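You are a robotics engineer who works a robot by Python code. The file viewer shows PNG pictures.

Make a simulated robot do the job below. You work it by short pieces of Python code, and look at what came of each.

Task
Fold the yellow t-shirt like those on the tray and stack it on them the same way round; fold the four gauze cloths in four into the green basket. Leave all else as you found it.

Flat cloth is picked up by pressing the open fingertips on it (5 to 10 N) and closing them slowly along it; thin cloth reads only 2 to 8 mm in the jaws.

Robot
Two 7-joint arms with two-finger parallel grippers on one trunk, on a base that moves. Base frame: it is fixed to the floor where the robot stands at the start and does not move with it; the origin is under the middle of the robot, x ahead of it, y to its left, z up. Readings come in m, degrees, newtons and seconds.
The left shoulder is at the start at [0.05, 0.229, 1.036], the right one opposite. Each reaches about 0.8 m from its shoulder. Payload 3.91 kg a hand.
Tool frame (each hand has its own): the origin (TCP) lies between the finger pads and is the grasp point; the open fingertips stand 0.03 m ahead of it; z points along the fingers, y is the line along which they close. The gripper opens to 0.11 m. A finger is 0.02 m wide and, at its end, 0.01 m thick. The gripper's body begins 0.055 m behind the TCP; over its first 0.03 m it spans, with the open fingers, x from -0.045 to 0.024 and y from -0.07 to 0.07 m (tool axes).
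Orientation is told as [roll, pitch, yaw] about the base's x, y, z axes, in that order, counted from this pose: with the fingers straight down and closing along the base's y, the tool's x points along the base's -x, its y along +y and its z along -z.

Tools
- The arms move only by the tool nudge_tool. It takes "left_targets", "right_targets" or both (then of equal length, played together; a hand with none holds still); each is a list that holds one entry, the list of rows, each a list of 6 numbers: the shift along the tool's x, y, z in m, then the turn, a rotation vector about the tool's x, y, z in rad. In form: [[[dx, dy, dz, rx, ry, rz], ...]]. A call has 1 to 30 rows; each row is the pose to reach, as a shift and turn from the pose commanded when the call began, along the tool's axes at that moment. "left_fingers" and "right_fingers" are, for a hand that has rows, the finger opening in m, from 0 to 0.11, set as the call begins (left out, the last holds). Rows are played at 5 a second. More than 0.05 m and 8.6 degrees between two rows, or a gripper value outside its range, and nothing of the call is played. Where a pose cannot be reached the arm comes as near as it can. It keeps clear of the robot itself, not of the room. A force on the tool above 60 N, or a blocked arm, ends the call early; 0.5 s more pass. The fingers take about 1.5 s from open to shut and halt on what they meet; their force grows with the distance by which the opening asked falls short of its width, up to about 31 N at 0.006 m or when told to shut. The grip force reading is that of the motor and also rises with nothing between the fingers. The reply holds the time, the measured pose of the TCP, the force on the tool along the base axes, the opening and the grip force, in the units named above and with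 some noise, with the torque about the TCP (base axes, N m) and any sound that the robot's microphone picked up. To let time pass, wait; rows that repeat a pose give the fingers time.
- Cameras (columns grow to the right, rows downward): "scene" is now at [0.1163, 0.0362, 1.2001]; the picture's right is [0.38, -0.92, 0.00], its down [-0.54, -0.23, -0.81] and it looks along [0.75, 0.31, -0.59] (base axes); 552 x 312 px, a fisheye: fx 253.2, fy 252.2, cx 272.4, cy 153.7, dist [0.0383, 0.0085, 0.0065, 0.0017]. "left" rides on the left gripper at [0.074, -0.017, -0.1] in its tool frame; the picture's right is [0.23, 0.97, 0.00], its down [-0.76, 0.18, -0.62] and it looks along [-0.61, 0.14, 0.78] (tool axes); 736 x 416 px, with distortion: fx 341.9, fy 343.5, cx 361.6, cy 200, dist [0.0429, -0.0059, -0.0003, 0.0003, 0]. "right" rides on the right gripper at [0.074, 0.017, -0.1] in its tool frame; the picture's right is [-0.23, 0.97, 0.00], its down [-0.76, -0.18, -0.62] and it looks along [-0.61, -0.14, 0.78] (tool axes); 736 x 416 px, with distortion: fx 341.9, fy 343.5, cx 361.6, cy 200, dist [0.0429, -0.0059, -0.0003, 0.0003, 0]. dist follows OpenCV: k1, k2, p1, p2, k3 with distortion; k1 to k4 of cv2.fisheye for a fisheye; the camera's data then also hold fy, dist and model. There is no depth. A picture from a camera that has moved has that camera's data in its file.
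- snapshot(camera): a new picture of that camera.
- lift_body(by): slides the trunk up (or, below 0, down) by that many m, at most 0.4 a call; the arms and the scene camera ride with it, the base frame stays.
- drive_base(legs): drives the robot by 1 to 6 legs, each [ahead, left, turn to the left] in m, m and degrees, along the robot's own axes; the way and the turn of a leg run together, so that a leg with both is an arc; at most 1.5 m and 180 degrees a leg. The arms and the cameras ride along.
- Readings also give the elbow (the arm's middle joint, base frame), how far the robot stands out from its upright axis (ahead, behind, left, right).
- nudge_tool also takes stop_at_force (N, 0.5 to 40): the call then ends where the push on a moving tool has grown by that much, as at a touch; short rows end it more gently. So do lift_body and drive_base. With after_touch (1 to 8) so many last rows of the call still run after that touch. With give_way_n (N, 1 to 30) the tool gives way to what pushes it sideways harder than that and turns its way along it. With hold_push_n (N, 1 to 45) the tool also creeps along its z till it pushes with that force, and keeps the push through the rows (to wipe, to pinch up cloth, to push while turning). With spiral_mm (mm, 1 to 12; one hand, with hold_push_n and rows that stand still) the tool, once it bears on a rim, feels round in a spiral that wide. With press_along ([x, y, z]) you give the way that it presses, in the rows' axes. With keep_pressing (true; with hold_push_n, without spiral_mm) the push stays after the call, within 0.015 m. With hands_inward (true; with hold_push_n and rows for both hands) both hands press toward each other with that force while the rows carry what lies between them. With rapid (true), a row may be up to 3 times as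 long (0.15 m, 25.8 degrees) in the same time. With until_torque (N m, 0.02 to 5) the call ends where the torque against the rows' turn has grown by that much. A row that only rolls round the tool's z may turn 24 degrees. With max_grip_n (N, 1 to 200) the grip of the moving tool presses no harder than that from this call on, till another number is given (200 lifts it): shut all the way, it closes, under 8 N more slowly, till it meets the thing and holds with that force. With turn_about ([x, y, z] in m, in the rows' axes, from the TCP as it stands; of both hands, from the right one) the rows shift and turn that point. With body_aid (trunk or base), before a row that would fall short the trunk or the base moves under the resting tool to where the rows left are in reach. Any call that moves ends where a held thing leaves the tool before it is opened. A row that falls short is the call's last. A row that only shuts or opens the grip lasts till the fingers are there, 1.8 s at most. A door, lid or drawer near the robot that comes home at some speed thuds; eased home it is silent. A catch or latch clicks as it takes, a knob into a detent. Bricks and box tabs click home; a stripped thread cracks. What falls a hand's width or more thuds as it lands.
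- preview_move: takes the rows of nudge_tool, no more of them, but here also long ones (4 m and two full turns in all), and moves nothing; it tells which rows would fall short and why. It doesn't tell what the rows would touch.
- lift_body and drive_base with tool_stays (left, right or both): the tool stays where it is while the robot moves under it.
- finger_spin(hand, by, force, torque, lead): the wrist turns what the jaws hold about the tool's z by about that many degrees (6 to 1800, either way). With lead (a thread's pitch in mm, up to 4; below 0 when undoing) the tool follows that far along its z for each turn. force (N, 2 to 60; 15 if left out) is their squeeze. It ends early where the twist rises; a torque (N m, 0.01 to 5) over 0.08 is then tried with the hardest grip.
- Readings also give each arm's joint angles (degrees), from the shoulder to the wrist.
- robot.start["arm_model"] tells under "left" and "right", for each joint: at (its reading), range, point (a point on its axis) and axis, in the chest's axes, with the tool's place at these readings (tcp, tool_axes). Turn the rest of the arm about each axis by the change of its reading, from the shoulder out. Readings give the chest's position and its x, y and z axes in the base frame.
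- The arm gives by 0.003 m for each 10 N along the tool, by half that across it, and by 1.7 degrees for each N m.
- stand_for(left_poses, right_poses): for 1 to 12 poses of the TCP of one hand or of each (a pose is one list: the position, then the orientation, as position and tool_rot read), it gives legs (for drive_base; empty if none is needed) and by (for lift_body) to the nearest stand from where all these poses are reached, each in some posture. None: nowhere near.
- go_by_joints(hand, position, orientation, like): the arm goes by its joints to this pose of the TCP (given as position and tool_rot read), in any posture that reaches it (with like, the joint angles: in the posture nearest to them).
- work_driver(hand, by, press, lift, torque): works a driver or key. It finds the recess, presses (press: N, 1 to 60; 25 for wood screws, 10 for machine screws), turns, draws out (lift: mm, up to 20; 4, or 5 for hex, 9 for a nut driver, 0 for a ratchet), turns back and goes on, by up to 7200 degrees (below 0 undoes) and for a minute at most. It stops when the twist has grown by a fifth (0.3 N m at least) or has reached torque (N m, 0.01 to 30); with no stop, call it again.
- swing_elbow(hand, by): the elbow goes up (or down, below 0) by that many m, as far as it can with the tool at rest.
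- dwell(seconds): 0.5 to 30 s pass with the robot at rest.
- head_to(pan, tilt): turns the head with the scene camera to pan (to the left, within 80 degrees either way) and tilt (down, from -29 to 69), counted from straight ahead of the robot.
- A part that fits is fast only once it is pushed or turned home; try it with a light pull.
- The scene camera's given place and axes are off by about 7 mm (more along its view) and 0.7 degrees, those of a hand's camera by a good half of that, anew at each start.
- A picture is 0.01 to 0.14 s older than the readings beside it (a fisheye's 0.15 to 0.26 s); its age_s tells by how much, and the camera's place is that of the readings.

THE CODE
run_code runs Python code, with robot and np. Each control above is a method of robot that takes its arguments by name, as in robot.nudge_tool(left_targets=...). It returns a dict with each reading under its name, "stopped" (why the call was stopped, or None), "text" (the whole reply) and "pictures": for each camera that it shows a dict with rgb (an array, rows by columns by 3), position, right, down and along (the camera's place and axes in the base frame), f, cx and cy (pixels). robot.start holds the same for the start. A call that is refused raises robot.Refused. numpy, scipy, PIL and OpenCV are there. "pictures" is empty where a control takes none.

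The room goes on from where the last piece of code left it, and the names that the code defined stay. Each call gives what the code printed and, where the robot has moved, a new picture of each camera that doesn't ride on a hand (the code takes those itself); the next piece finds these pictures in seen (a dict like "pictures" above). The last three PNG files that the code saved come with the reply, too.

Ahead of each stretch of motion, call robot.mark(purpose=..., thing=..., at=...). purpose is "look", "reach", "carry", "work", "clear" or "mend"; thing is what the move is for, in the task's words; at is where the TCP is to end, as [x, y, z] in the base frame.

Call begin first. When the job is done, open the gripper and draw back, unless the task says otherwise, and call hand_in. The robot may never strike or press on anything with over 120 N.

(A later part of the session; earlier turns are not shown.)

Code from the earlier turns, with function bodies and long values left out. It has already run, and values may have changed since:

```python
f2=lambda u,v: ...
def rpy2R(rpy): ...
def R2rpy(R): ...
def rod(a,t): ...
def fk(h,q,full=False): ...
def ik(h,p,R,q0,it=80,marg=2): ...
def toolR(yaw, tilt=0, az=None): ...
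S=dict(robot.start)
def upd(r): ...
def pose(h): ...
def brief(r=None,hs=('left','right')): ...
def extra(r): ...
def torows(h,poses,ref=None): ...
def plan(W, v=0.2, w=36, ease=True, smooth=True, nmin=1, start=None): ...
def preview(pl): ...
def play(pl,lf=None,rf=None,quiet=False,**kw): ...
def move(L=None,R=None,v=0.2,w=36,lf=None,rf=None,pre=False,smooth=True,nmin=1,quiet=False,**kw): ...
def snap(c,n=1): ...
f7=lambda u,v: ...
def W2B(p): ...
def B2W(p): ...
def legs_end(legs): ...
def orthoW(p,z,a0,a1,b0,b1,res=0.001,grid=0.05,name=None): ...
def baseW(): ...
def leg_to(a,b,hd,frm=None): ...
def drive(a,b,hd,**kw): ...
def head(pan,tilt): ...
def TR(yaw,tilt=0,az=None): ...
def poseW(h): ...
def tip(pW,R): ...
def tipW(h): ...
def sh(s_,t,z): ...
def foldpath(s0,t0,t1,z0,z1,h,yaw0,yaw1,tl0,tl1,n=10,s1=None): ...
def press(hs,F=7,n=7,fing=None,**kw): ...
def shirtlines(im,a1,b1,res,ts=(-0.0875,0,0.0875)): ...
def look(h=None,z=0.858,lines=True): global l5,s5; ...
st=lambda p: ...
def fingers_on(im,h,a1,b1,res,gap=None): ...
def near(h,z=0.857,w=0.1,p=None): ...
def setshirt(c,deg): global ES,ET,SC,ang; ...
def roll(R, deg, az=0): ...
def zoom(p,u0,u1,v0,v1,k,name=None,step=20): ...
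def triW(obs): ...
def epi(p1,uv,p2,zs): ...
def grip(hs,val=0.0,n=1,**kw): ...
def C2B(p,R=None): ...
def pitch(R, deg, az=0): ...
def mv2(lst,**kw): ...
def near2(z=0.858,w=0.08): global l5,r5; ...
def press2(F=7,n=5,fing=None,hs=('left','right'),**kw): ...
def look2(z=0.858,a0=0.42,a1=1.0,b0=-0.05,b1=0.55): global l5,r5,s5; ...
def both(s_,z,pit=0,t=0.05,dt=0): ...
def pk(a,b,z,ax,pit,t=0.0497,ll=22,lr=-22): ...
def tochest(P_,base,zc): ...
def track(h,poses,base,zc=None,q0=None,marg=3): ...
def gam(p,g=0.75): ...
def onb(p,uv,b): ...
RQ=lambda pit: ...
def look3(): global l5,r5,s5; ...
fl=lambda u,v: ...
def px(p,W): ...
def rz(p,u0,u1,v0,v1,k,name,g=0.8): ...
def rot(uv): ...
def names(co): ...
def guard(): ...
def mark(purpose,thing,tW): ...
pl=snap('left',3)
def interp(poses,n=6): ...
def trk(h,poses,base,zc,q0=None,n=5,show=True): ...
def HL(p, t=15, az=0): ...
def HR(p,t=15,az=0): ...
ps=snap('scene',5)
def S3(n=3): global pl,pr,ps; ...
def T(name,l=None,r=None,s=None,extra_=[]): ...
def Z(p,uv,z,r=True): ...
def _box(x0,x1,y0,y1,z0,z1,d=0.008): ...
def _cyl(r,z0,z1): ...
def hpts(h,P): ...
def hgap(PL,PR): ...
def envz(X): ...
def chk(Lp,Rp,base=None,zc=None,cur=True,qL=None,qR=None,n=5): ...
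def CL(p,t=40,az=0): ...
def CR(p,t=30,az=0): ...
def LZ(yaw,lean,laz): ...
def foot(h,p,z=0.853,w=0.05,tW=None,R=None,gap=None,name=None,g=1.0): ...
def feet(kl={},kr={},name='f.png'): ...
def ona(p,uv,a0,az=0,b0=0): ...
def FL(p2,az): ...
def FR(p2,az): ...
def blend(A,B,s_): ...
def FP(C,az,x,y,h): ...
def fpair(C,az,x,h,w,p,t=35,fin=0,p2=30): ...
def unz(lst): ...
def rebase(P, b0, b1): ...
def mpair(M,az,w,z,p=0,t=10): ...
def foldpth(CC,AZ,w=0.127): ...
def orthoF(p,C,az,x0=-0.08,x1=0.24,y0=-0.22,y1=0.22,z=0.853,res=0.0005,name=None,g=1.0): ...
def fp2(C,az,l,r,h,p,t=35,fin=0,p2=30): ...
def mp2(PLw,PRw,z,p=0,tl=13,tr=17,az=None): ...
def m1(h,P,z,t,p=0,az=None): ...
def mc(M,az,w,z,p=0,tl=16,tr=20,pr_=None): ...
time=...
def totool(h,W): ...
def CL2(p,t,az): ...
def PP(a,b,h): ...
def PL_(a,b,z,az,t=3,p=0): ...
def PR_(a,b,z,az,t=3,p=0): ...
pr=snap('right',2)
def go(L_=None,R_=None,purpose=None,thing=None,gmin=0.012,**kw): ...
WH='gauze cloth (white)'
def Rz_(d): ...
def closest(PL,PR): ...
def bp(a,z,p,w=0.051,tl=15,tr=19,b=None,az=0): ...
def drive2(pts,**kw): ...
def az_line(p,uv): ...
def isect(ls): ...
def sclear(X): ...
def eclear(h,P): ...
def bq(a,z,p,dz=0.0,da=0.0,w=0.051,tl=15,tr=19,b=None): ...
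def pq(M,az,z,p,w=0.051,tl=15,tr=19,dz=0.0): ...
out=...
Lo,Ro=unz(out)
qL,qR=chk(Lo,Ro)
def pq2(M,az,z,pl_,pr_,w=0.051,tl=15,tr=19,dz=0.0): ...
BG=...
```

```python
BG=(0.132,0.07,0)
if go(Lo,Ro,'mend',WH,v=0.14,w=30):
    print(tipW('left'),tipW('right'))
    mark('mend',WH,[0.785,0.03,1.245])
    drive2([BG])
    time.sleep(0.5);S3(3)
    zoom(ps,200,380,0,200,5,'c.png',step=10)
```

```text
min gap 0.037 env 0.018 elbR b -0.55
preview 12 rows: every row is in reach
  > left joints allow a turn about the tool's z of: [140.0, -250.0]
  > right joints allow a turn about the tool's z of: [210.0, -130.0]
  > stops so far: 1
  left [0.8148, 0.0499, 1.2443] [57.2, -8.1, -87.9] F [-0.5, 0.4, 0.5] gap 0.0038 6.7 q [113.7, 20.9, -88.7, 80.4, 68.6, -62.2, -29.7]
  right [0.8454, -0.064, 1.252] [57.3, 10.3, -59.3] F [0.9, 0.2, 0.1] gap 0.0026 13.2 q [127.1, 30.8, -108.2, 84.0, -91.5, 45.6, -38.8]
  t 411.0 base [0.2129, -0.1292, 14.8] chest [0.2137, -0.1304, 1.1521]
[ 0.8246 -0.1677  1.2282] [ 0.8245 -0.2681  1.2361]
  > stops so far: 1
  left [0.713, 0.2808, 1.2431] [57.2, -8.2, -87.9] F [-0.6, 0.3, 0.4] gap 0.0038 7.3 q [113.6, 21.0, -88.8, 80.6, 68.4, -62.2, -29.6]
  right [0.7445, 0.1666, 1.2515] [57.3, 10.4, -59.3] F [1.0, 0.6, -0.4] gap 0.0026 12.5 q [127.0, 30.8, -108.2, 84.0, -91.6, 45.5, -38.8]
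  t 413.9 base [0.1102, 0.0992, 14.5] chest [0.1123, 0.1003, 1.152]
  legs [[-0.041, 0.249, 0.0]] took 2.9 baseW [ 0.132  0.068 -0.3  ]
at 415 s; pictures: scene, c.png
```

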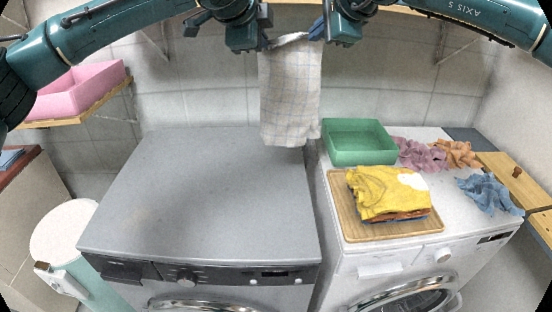

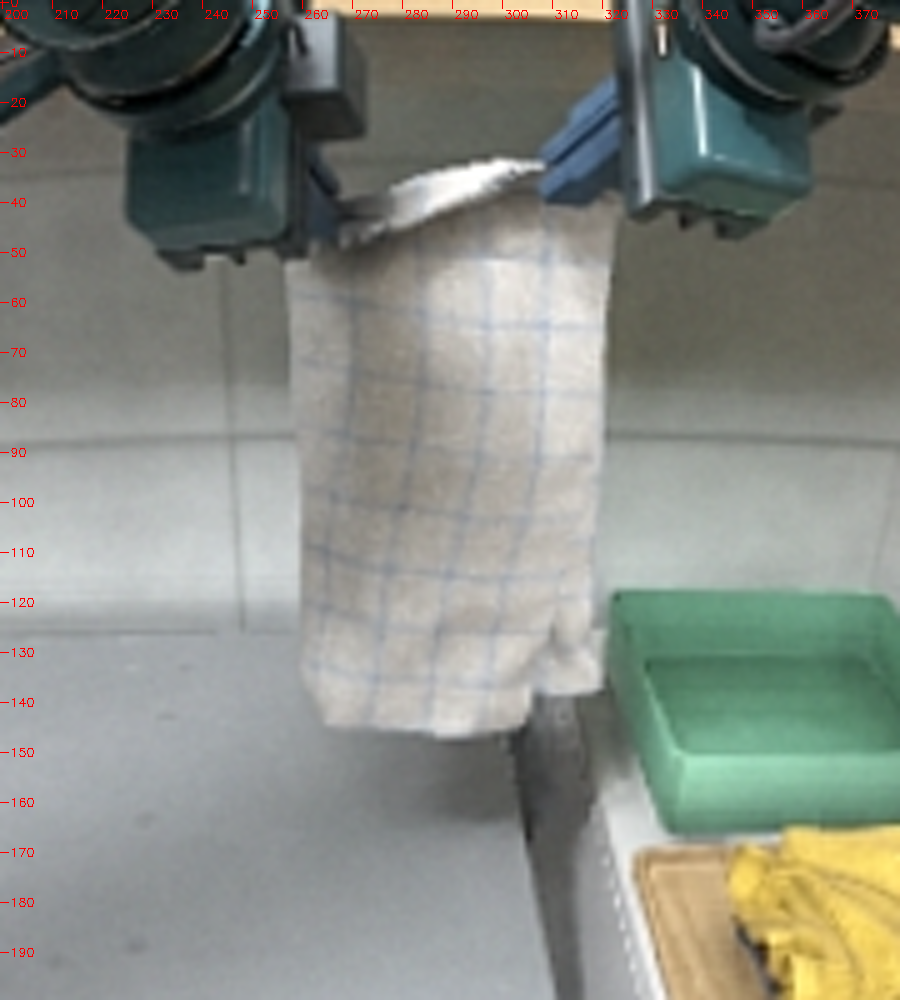

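```python
az=-76; u=np.array([np.cos(np.radians(az)),np.sin(np.radians(az))]); E=np.array([0.715,0.115]); S0_=E-0.28*u
lay=[pq2([0.73,0.18],-18,1.215,35,30,tl=12,tr=22,dz=0.008),pq2(S0_+[0.025,-0.06],-52,1.18,8,-5,tl=4,tr=27,dz=0.008),pq2(S0_,az,1.135,-10,-30,tl=0,tr=30,dz=0.008),pq2(S0_+0.03*u,az,1.10,-8,-31,tl=-1,tr=31,dz=0.008),pq2(S0_+0.11*u,az,1.035,-5,-32,tl=-2,tr=32,dz=0.006),pq2(S0_+0.20*u,az,0.95,0,-35,tl=-3,tr=33,dz=0.004),pq2(E,az,0.874,3,-38,tl=-4,tr=34)]
Ll,Rl=unz(lay); chk(Ll,Rl)
if go(Ll,Rl,'mend',WH,v=0.17,w=40):
    time.sleep(0.3);S3(4)
    orthoW(ps,0.853,0.5,0.9,0.0,0.52,res=0.0005,name='c.png')
    rz(pl,0,736,100,416,2,'a.png',g=0.9); rz(pr,0,736,100,416,2,'b.png',g=0.9)
```

```text
0 L 0.000 [113, 21, -89, 80, 69, -62, -30] R 0.000 [127, 31, -108, 83, -91, 45, -39] elbR b -0.30 z 1.31 elbL z 1.27 gap 0.036 env 0.094 0.084
1 L 0.000 [112, 37, -82, 72, 101, -79, -72] R 0.000 [129, 3, -104, 64, -74, 69, -16] elbR b -0.28 z 1.32 elbL z 1.25 gap 0.036 env 0.085 0.094
2 L 0.000 [114, 30, -88, 42, 102, -111, -126] R 0.003 [121, -20, -90, 42, -70, 77, 28] elbR b -0.13 z 1.30 elbL z 1.25 gap 0.030 env 0.064 0.136
3 L 0.000 [114, 33, -98, 54, 95, -112, -147] R 0.003 [115, -20, -90, 59, -85, 57, 78] elbR b -0.04 z 1.27 elbL z 1.26 gap 0.028 env 0.053 0.167
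4 L 0.000 [111, 34, -97, 59, 96, -107, -142] R 0.000 [112, -14, -94, 69, -90, 52, 85] elbR b -0.07 z 1.26 elbL z 1.24 gap 0.029 env 0.054 0.210
5 L 0.000 [104, 27, -97, 61, 96, -98, -133] R 0.000 [108, 1, -102, 87, -100, 43, 93] elbR b -0.15 z 1.24 elbL z 1.22 gap 0.029 env 0.068 0.191
6 L 0.000 [95, 18, -97, 55, 94, -86, -128] R 0.000 [99, 16, -110, 97, -116, 32, 98] elbR b -0.23 z 1.19 elbL z 1.17 gap 0.029 env 0.087 0.099
7 L 0.000 [86, 3, -97, 38, 93, -78, -130] R 0.000 [90, 27, -114, 97, -126, 20, 95] elbR b -0.29 z 1.14 elbL z 1.13 gap 0.034 env 0.101 0.016
min gap 0.028 env 0.016 elbR b -0.30
preview 28 rows: every row is in reach
  > left joints allow a turn about the tool's z of: [40.0, -300.0]
  > right joints allow a turn about the tool's z of: [150.0, -320.0]
  > stops so far: 1
  left [0.704, 0.3191, 0.904] [2.9, 4.1, -151.0] F [-1.0, 0.2, 0.9] gap 0.0038 6.1 q [85.7, 3.5, -94.6, 39.4, 89.6, -78.8, -129.3]
  right [0.6096, 0.2478, 0.8937] [-43.0, 26.2, -173.5] F [0.6, 0.3, -1.0] gap 0.0026 13.0 q [94.3, 25.1, -120.5, 97.7, -131.0, 17.1, 104.0]
  t 420.9 base [0.1101, 0.0995, 14.5] chest [0.1118, 0.1008, 1.1515]
at 421 s; pictures: scene, c.png, a.png, b.png
```

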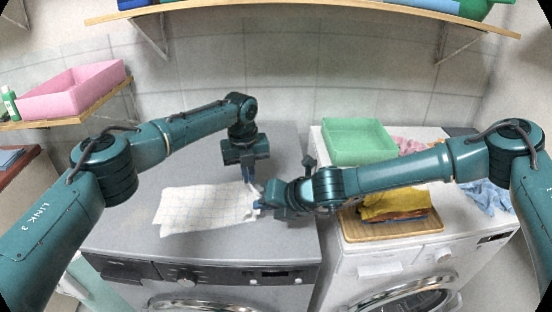

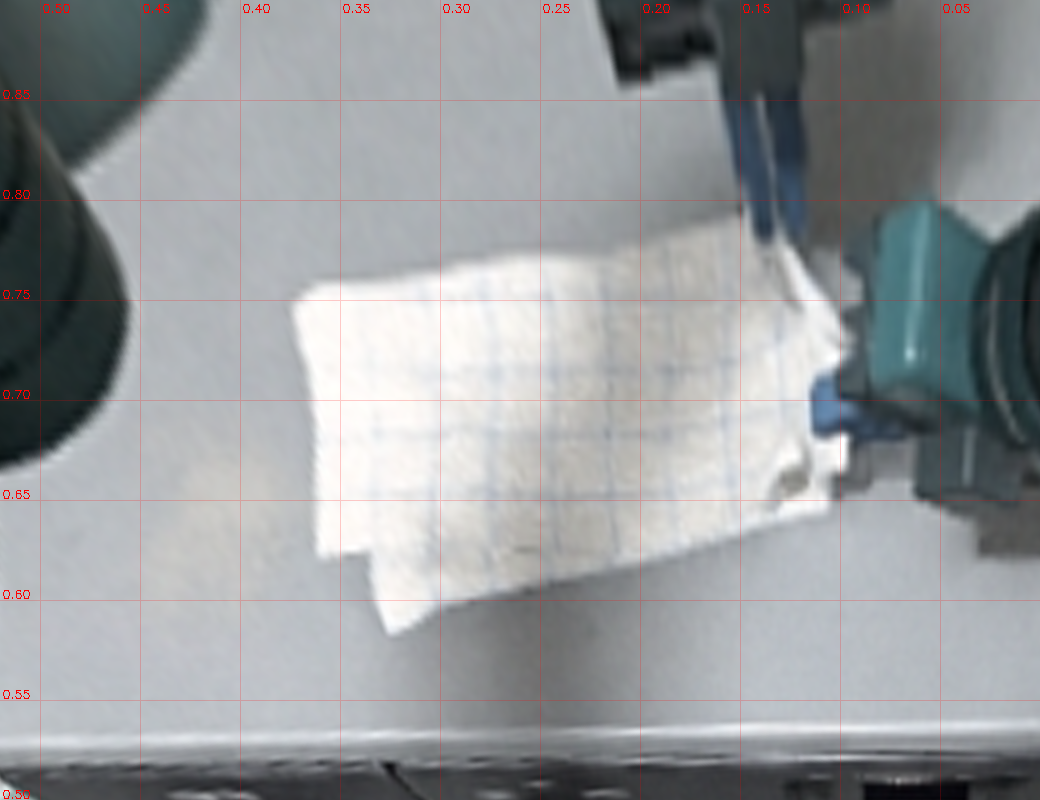

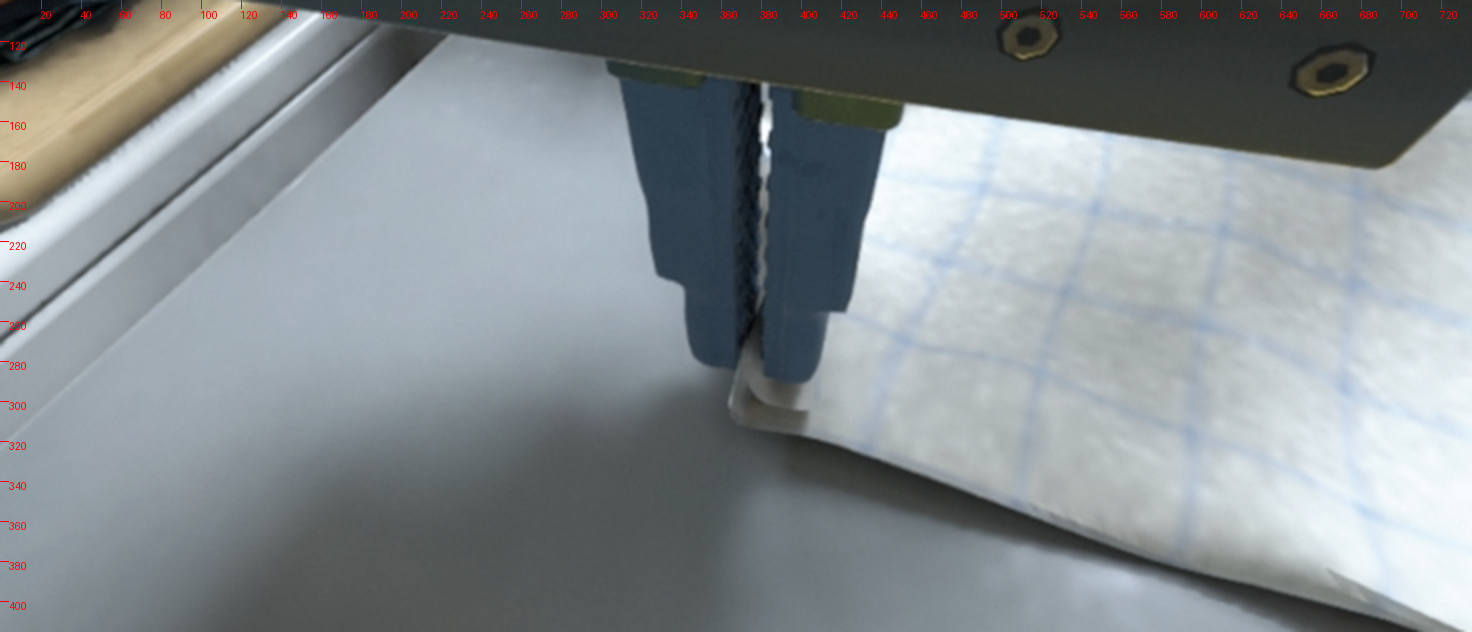

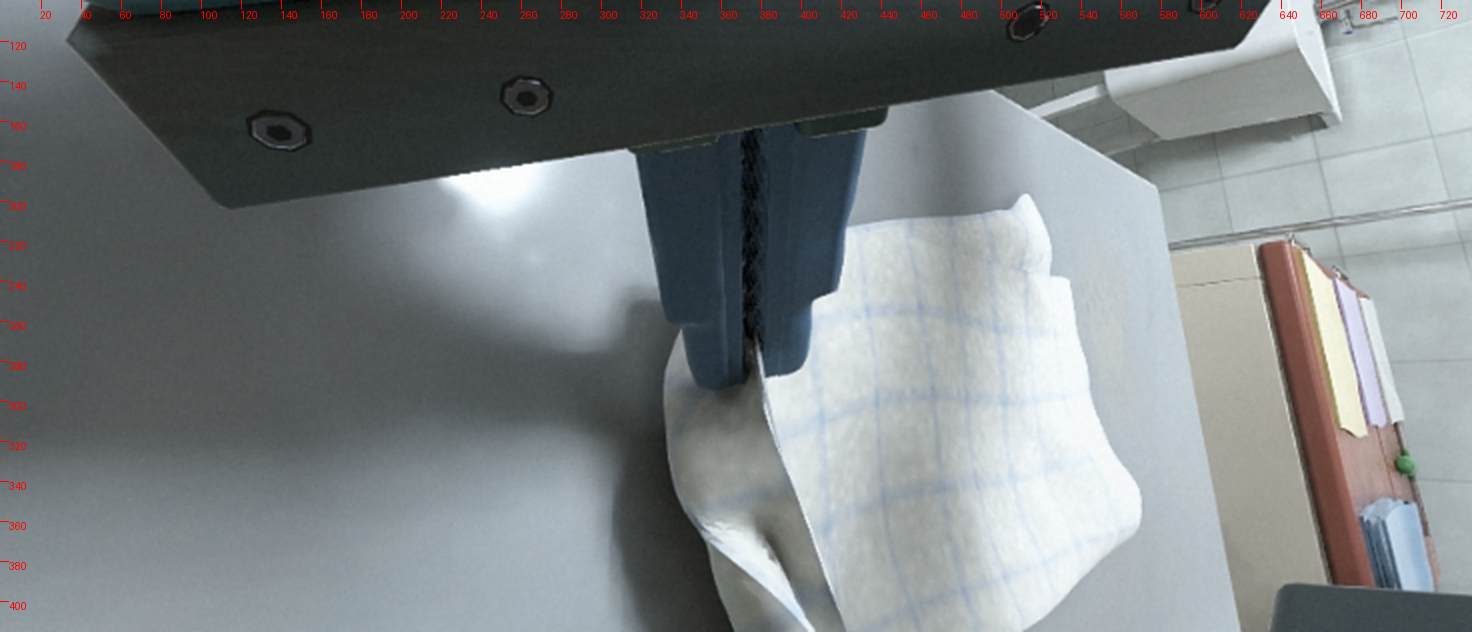

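```python
tl_=tipW('left'); RLc=pose('left')[1]
c2=np.array([0.643,0.350])
L1=[tip([*(tl_[:2]+0.012*u),0.864],RLc),tip([*(tl_[:2]+0.034*u),0.862],RLc)]
L2=[tip([*(tl_[:2]+0.038*u+[0.005,0]),0.90],RLc),tip([0.72,0.22,0.94],TR(-130,0)),tip([c2[0],c2[1],0.885],TR(-90,0))]
chk(L1+L2,[pose('right')]*5)
if go(L1,None,'mend',WH,v=0.04,lf=0.016):
    S3(2); rz(pl,200,736,100,416,2,'b.png',g=1.2)
    if go(L2,None,'mend',WH,v=0.16,w=42,lf=0.03):
        S3(4); foot('left',pl,w=0.07,name='a.png',g=1.5)
        orthoW(ps,0.853,0.5,0.9,0.0,0.52,res=0.0005,name='c.png')
```

```text
0 L 0.000 [86, 3, -95, 39, 90, -79, -130] R 0.000 [95, 25, -121, 97, -131, 17, 104] elbR b -0.28 z 1.16 elbL z 1.13 gap 0.040 env 0.101 0.016
1 L 0.000 [84, 0, -95, 33, 90, -78, -132] R 0.000 [95, 25, -121, 97, -131, 17, 104] elbR b -0.28 z 1.16 elbL z 1.12 gap 0.033 env 0.091 0.016
2 L 0.000 [84, -9, -94, 19, 90, -78, -137] R 0.000 [95, 25, -121, 97, -131, 17, 104] elbR b -0.28 z 1.16 elbL z 1.12 gap 0.030 env 0.089 0.016
3 L 0.000 [87, -15, -93, 8, 91, -82, -143] R 0.000 [95, 25, -121, 97, -131, 17, 104] elbR b -0.28 z 1.16 elbL z 1.12 gap 0.031 env 0.097 0.016
4 L 0.058 [91, -5, -96, 5, 96, -96, -119] R 0.000 [95, 25, -121, 97, -131, 17, 104] elbR b -0.28 z 1.16 elbL z 1.14 gap 0.044 env 0.127 0.016
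5 L 0.123 [85, 9, -105, 5, 106, -96, -94] R 0.000 [95, 25, -121, 97, -131, 17, 104] elbR b -0.28 z 1.16 elbL z 1.12 gap 0.119 env 0.119 0.016
min gap 0.030 env 0.016 elbR b -0.28
preview 6 rows: every row is in reach
  > left joints allow a turn about the tool's z of: [30.0, -300.0]
  > stops so far: 1
  left [0.72, 0.2899, 0.8916] [2.8, 4.0, -150.9] F [-0.7, 0.6, 0.7] gap 0.0157 0.0 q [83.6, -7.9, -93.4, 21.4, 89.3, -78.4, -135.8]
  t 422.7 base [0.1101, 0.0994, 14.5] chest [0.1119, 0.1007, 1.1515]
min gap 0.031 env 0.016 elbR b -0.28
preview 13 rows: every row is in reach
  > left joints allow a turn about the tool's z of: [120.0, -220.0]
  > stops so far: 1
  left [0.5322, 0.5031, 0.9142] [0.3, -0.2, -75.2] F [-0.6, 0.7, 0.8] gap 0.0296 0.1 q [90.3, 50.3, -99.0, 89.1, 90.3, -80.9, -50.9]
  t 425.9 base [0.1101, 0.0994, 14.5] chest [0.1118, 0.1008, 1.1519]
at 426 s; pictures: scene, b.png, a.png, c.png
```

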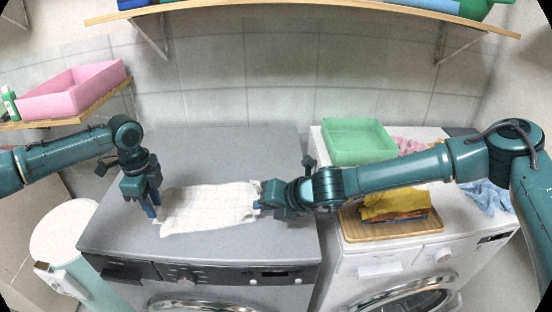

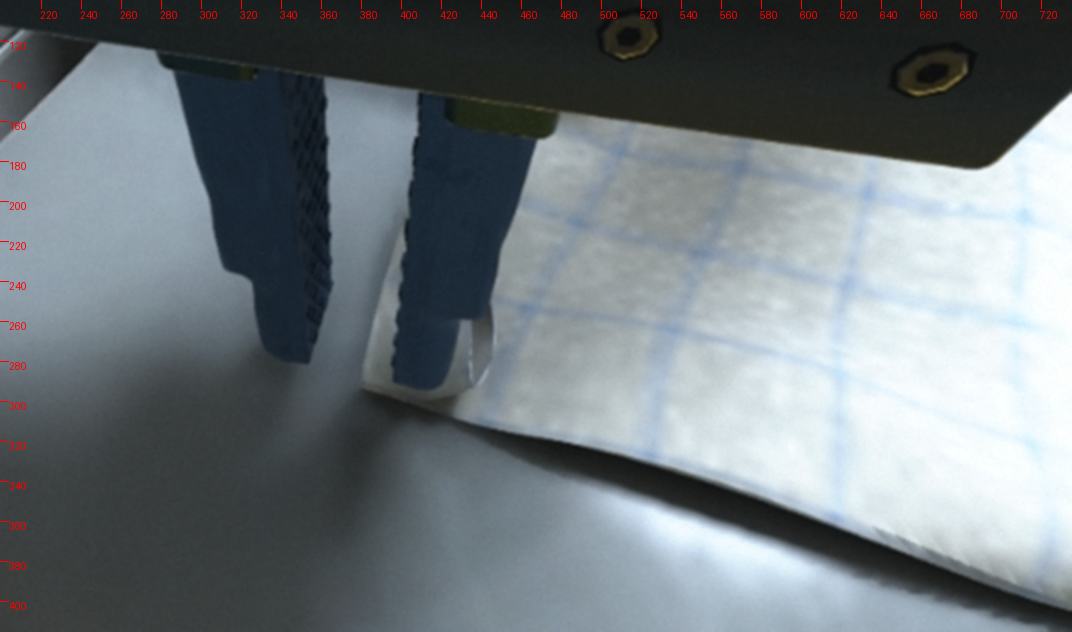

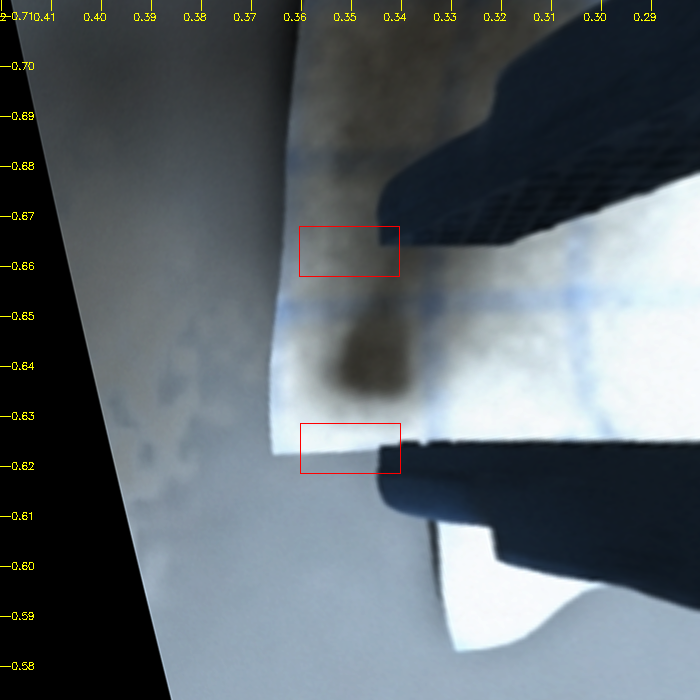

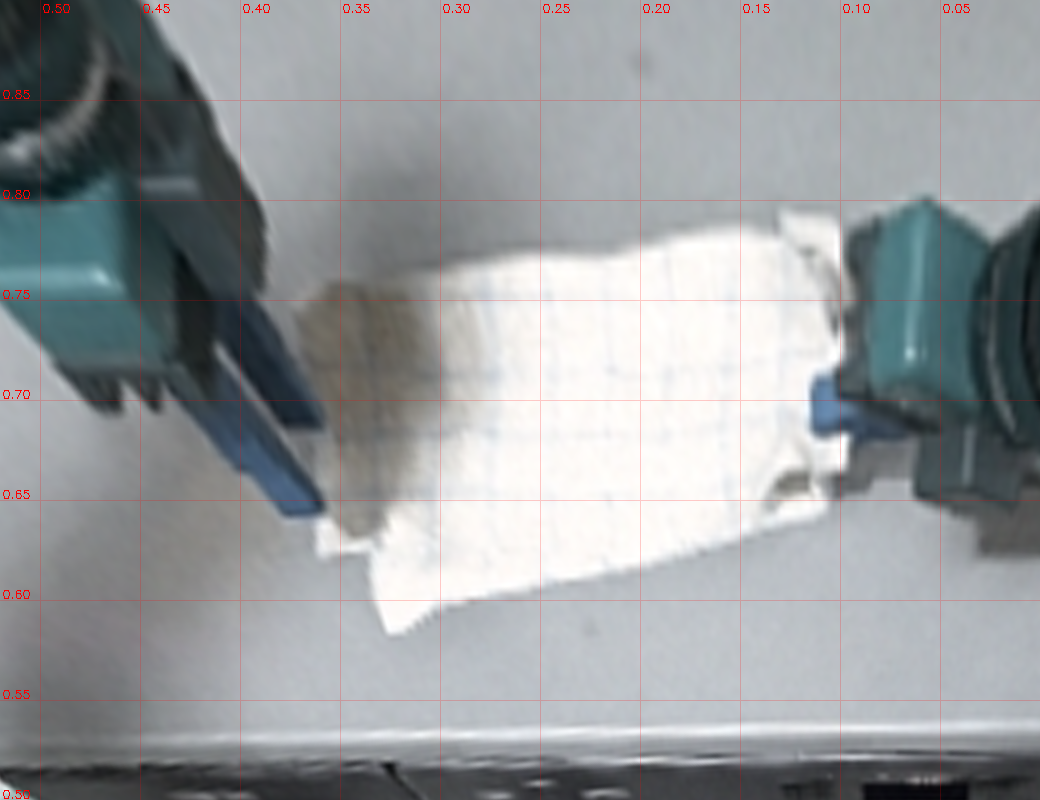

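```python
if go([tip([0.646,0.352,0.856],TR(-90,0))],None,'mend',WH,v=0.08):
    press('left',7,4); press('left',7,2,fing=0.0,max_grip_n=7.5)
    S3(2); rz(pl,200,600,140,416,3,'a.png',g=1.2)
```

```text
min gap 0.197 env 0.016 elbR b -0.28
preview 3 rows: every row is in reach
  > left joints allow a turn about the tool's z of: [120.0, -220.0]
  > stops so far: 1
  left [0.5345, 0.5053, 0.8863] [-0.4, -0.2, -75.2] F [-0.6, 0.6, 0.8] gap 0.0296 0.0 q [87.1, 49.1, -99.5, 86.6, 89.2, -78.5, -52.0]
  t 426.9 base [0.1101, 0.0994, 14.5] chest [0.1118, 0.1008, 1.1519]
  > left_mean force: [-1.2, 0.64, 3.63]
  > right_mean force: [-0.07, -0.02, -0.72]
  > left joints allow a turn about the tool's z of: [120.0, -220.0]
  > stops so far: 1
  left tip [0.6467 0.3514 0.8526] F [-2.3, 0.9, 8.1] gap 0.0296 0.1 t 427.9
  > left_mean force: [0.04, 1.48, 7.49]
  > right_mean force: [-0.07, 0.01, -0.58]
  > left joints allow a turn about the tool's z of: [120.0, -220.0]
  > stops so far: 1
  left tip [0.6473 0.3511 0.8525] F [-0.1, 1.6, 7.6] gap 0.0107 9.1 t 429.9
at 430 s; pictures: scene, a.png
```

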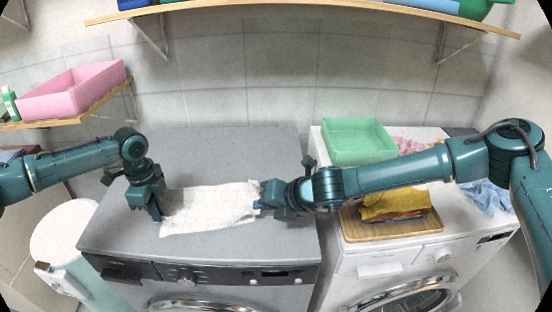

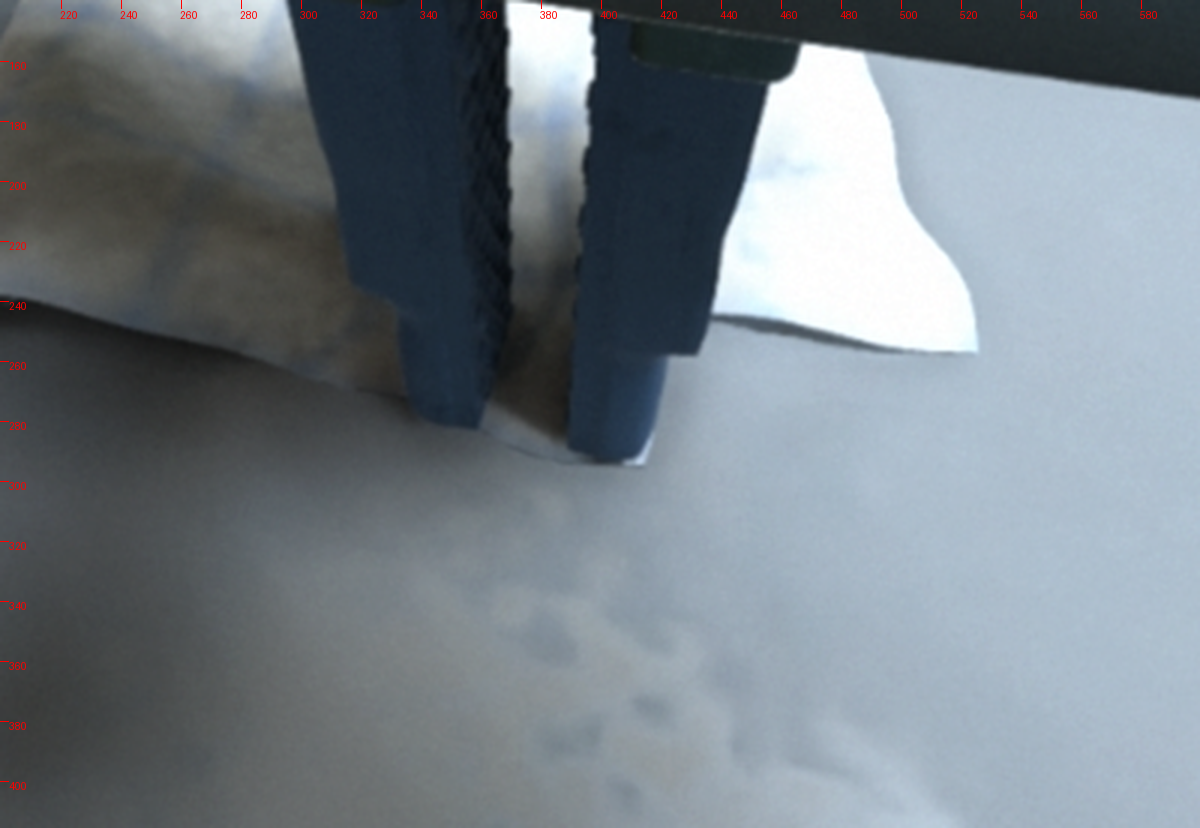

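```python
press('left',7,2,fing=0.0,max_grip_n=16)
S3(2); rz(pl,200,600,140,416,3,'a.png',g=0.9)
```

```text
> left_mean force: [-0.01, 0.67, 6.76]
  > right_mean force: [-0.06, -0.02, -0.6]
  > left joints allow a turn about the tool's z of: [120.0, -220.0]
  > stops so far: 1
  left tip [0.6472 0.3514 0.8525] F [-0.1, 1.1, 7.4] gap 0.0099 13.9 t 430.5
at 431 s; pictures: scene, a.png
```

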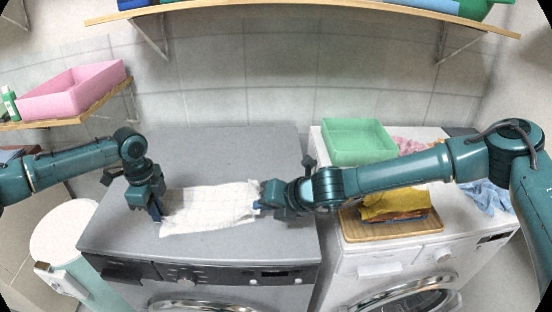

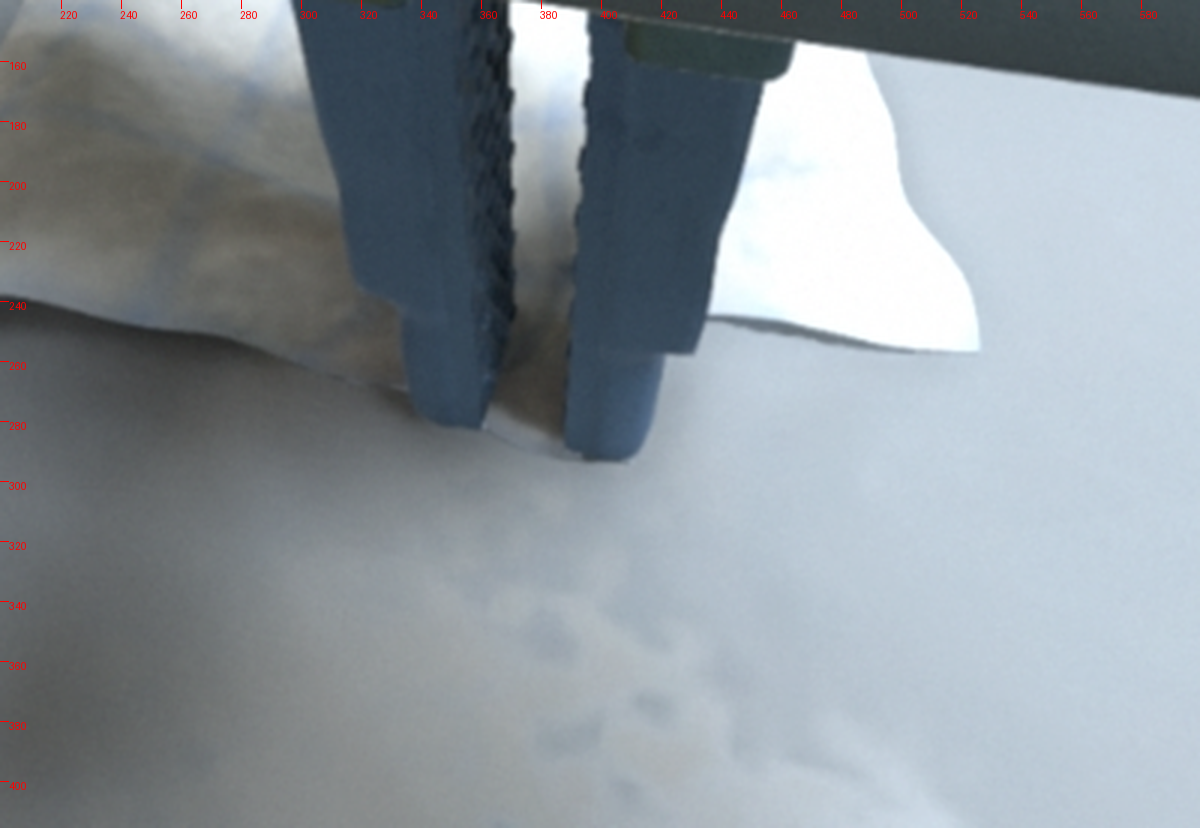

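```python
def slide(h,dW,F=4,n=5,**kw):
    P_=pose(h); d=P_[1].T@W2B(np.array([dW[0],dW[1],0.0]))
    rows=[[*(map(float,d*(i+1)/n)),0.,0.,0.] for i in range(n)]
    dn=P_[1].T@np.array([0,0,-1.])
    r=upd(robot.nudge_tool(**{h+'_targets':[rows]},hold_push_n=F,press_along=list(map(float,dn)),**kw))
    if r['stopped']:print('STOPPED',r['stopped'])
    print(' ',h,'tip',tipW(h),'F',S[h+'_wrist_force'],'gap',S[h+'_finger_gap'],S[h+'_gripper_force'],'t',S['t'])
mark('mend',WH,[0.607,0.352,0.882])
slide('left',(-0.04,0.0),F=4,n=6)
S3(3); foot('left',pl,w=0.08,name='a.png',g=1.5); orthoW(ps,0.853,0.5,0.9,0.0,0.52,res=0.0005,name='c.png')
```

```text
left tip [0.6076 0.3512 0.8542] F [0.6, 1.2, 6.1] gap 0.0084 14.7 t 432.1
at 432 s; pictures: scene, a.png, c.png
```

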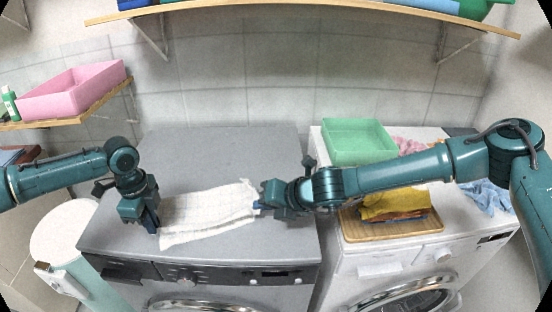

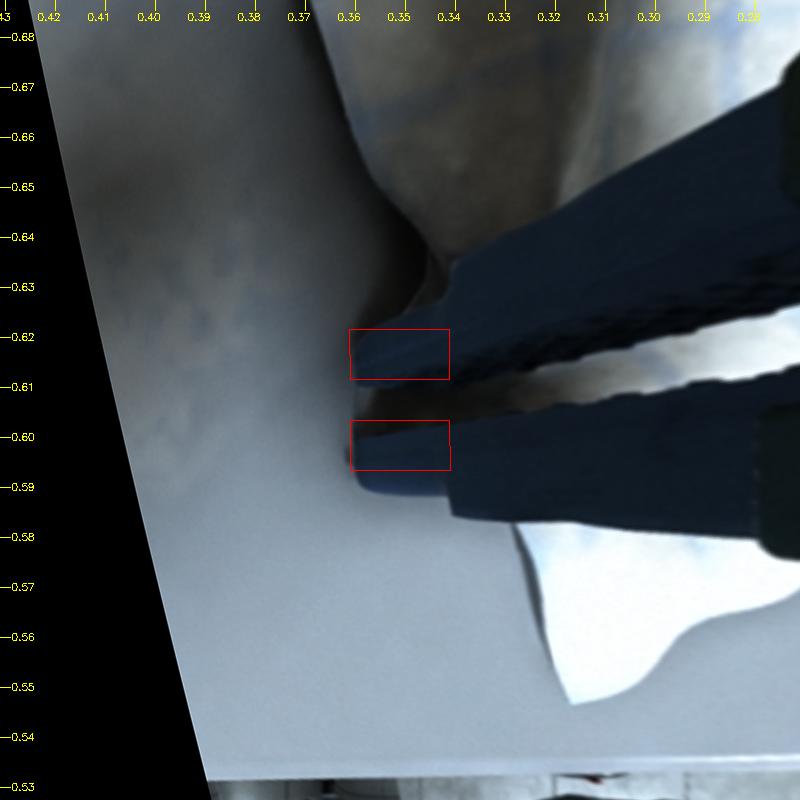

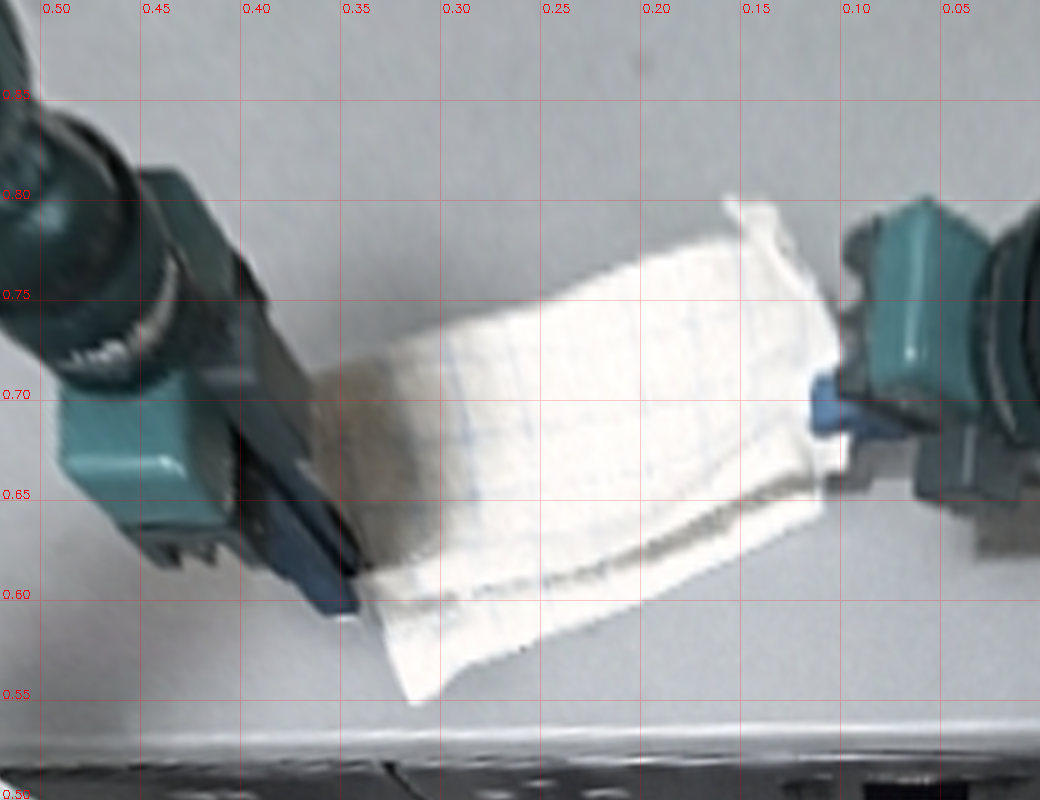

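```python
Lp=[tip([0.612,0.345,0.875],TR(-90,0)),tip([0.64,0.332,0.93],TR(-90,0)),tip([0.685,0.315,0.985],TR(-90,0)),tip([0.705,0.305,1.005],TR(-90,0))]
if go(Lp[:1],None,'mend',WH,v=0.05):
    S3(2); rz(pl,200,600,140,416,3,'b.png',g=0.9)
    if S['left_finger_gap']>0.0012:
        go(Lp[1:],None,'mend',WH,v=0.1)
        S3(3); rz(pl,0,736,100,416,2,'a.png',g=1.0); zoom(ps,110,310,120,270,6,'c.png',step=10)
```

```text
min gap 0.191 env 0.016 elbR b -0.28
preview 4 rows: every row is in reach
  > left joints allow a turn about the tool's z of: [120.0, -210.0]
  > stops so far: 1
  left [0.5023, 0.4902, 0.9025] [-0.5, 0.3, -75.1] F [-0.6, 0.5, 0.7] gap 0.0017 15.6 q [88.1, 53.8, -98.1, 97.0, 87.8, -81.2, -46.1]
  t 433.6 base [0.1101, 0.0994, 14.5] chest [0.1118, 0.1009, 1.1521]
min gap 0.187 env 0.016 elbR b -0.28
preview 10 rows: every row is in reach
  > left joints allow a turn about the tool's z of: [110.0, -230.0]
  > stops so far: 1
  left [0.6032, 0.4744, 1.0346] [0.2, -0.1, -75.2] F [-0.6, 0.7, 0.6] gap 0.0017 15.4 q [99.9, 35.1, -92.7, 69.3, 96.5, -95.5, -55.3]
  t 436.0 base [0.1101, 0.0994, 14.5] chest [0.1117, 0.1007, 1.1484]
at 436 s; pictures: scene, b.png, a.png, c.png
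```

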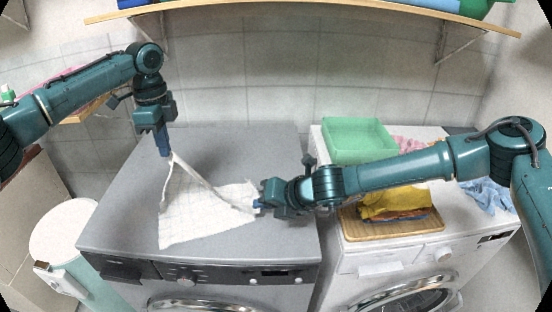

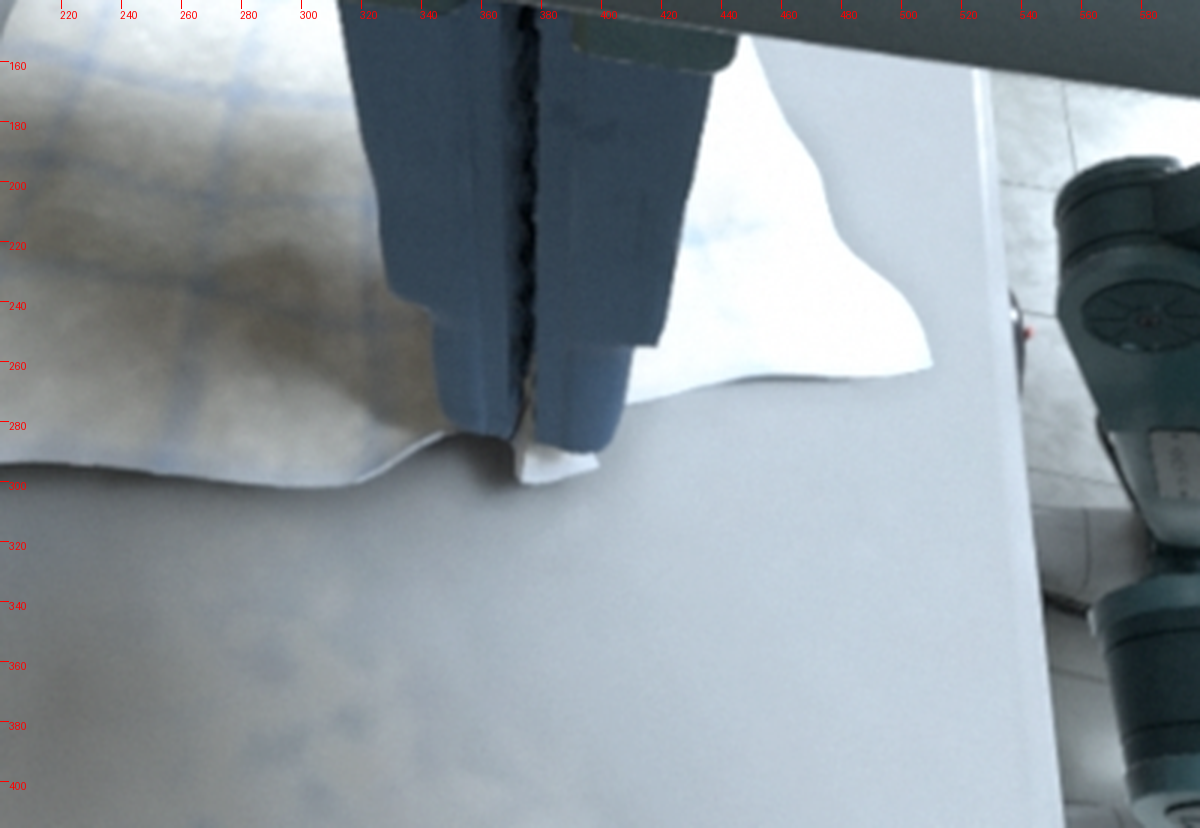

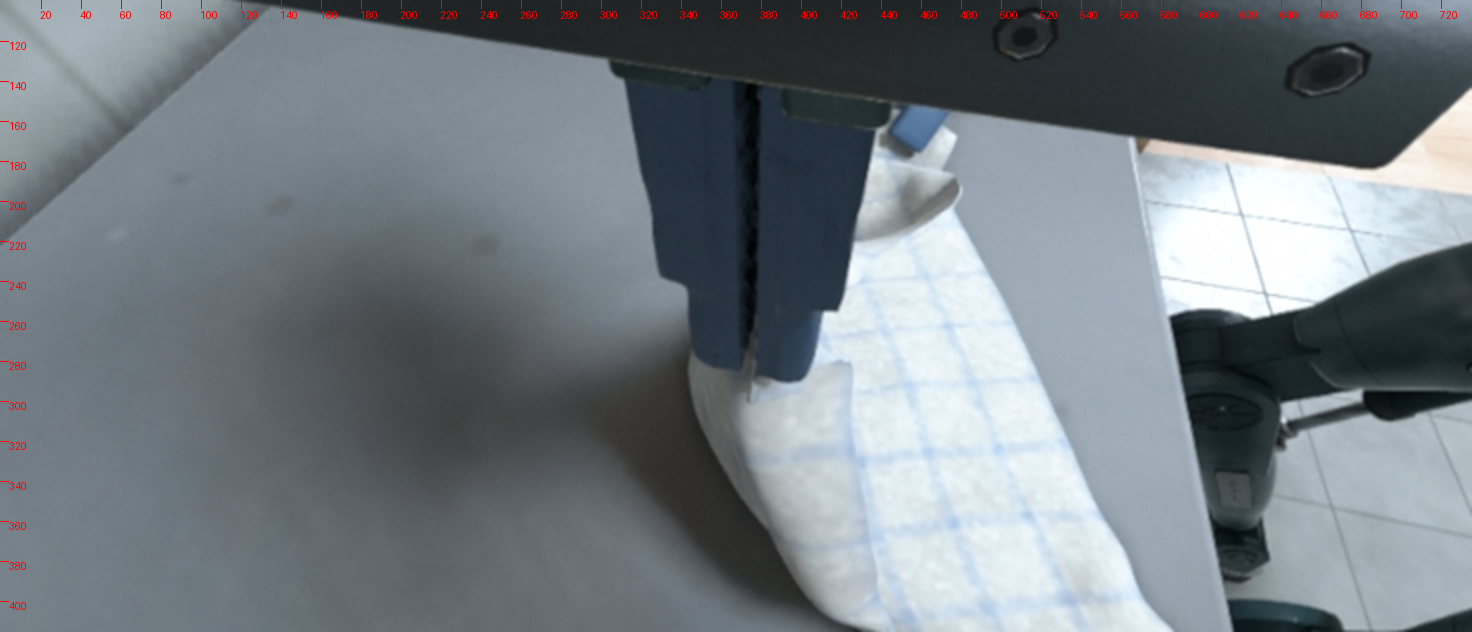

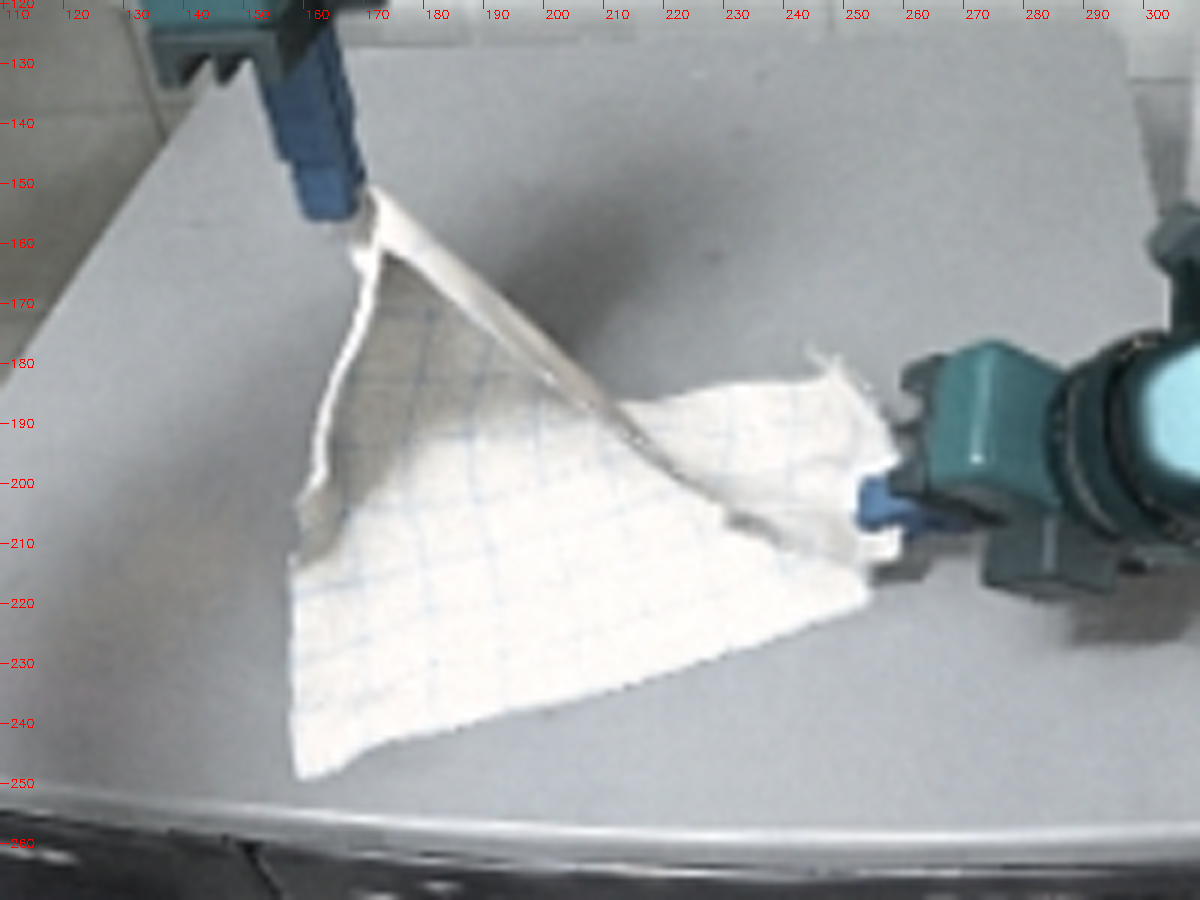

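```python
Lp=[tip([0.665,0.305,0.992],TR(-86,0)),tip([0.615,0.303,0.948],TR(-82,0)),tip([0.58,0.303,0.90],TR(-78,0)),tip([0.566,0.304,0.868],TR(-76,0))]
if go(Lp,None,'mend',WH,v=0.1):
    S3(3); foot('left',pl,w=0.08,name='a.png',g=1.5); orthoW(ps,0.853,0.5,0.9,0.0,0.52,res=0.0005,name='c.png'); rz(pr,200,736,100,416,2,'b.png',g=1.3)
```

```text
min gap 0.146 env 0.016 elbR b -0.28
preview 12 rows: every row is in reach
  > left joints allow a turn about the tool's z of: [150.0, -190.0]
  > stops so far: 1
  left [0.4692, 0.439, 0.8982] [0.0, -0.3, -61.2] F [-0.6, 0.6, 0.8] gap 0.0017 15.9 q [88.3, 54.5, -99.7, 109.3, 85.5, -79.6, -20.5]
  t 438.8 base [0.1101, 0.0994, 14.5] chest [0.1115, 0.101, 1.1517]
at 439 s; pictures: scene, a.png, c.png, b.png
```

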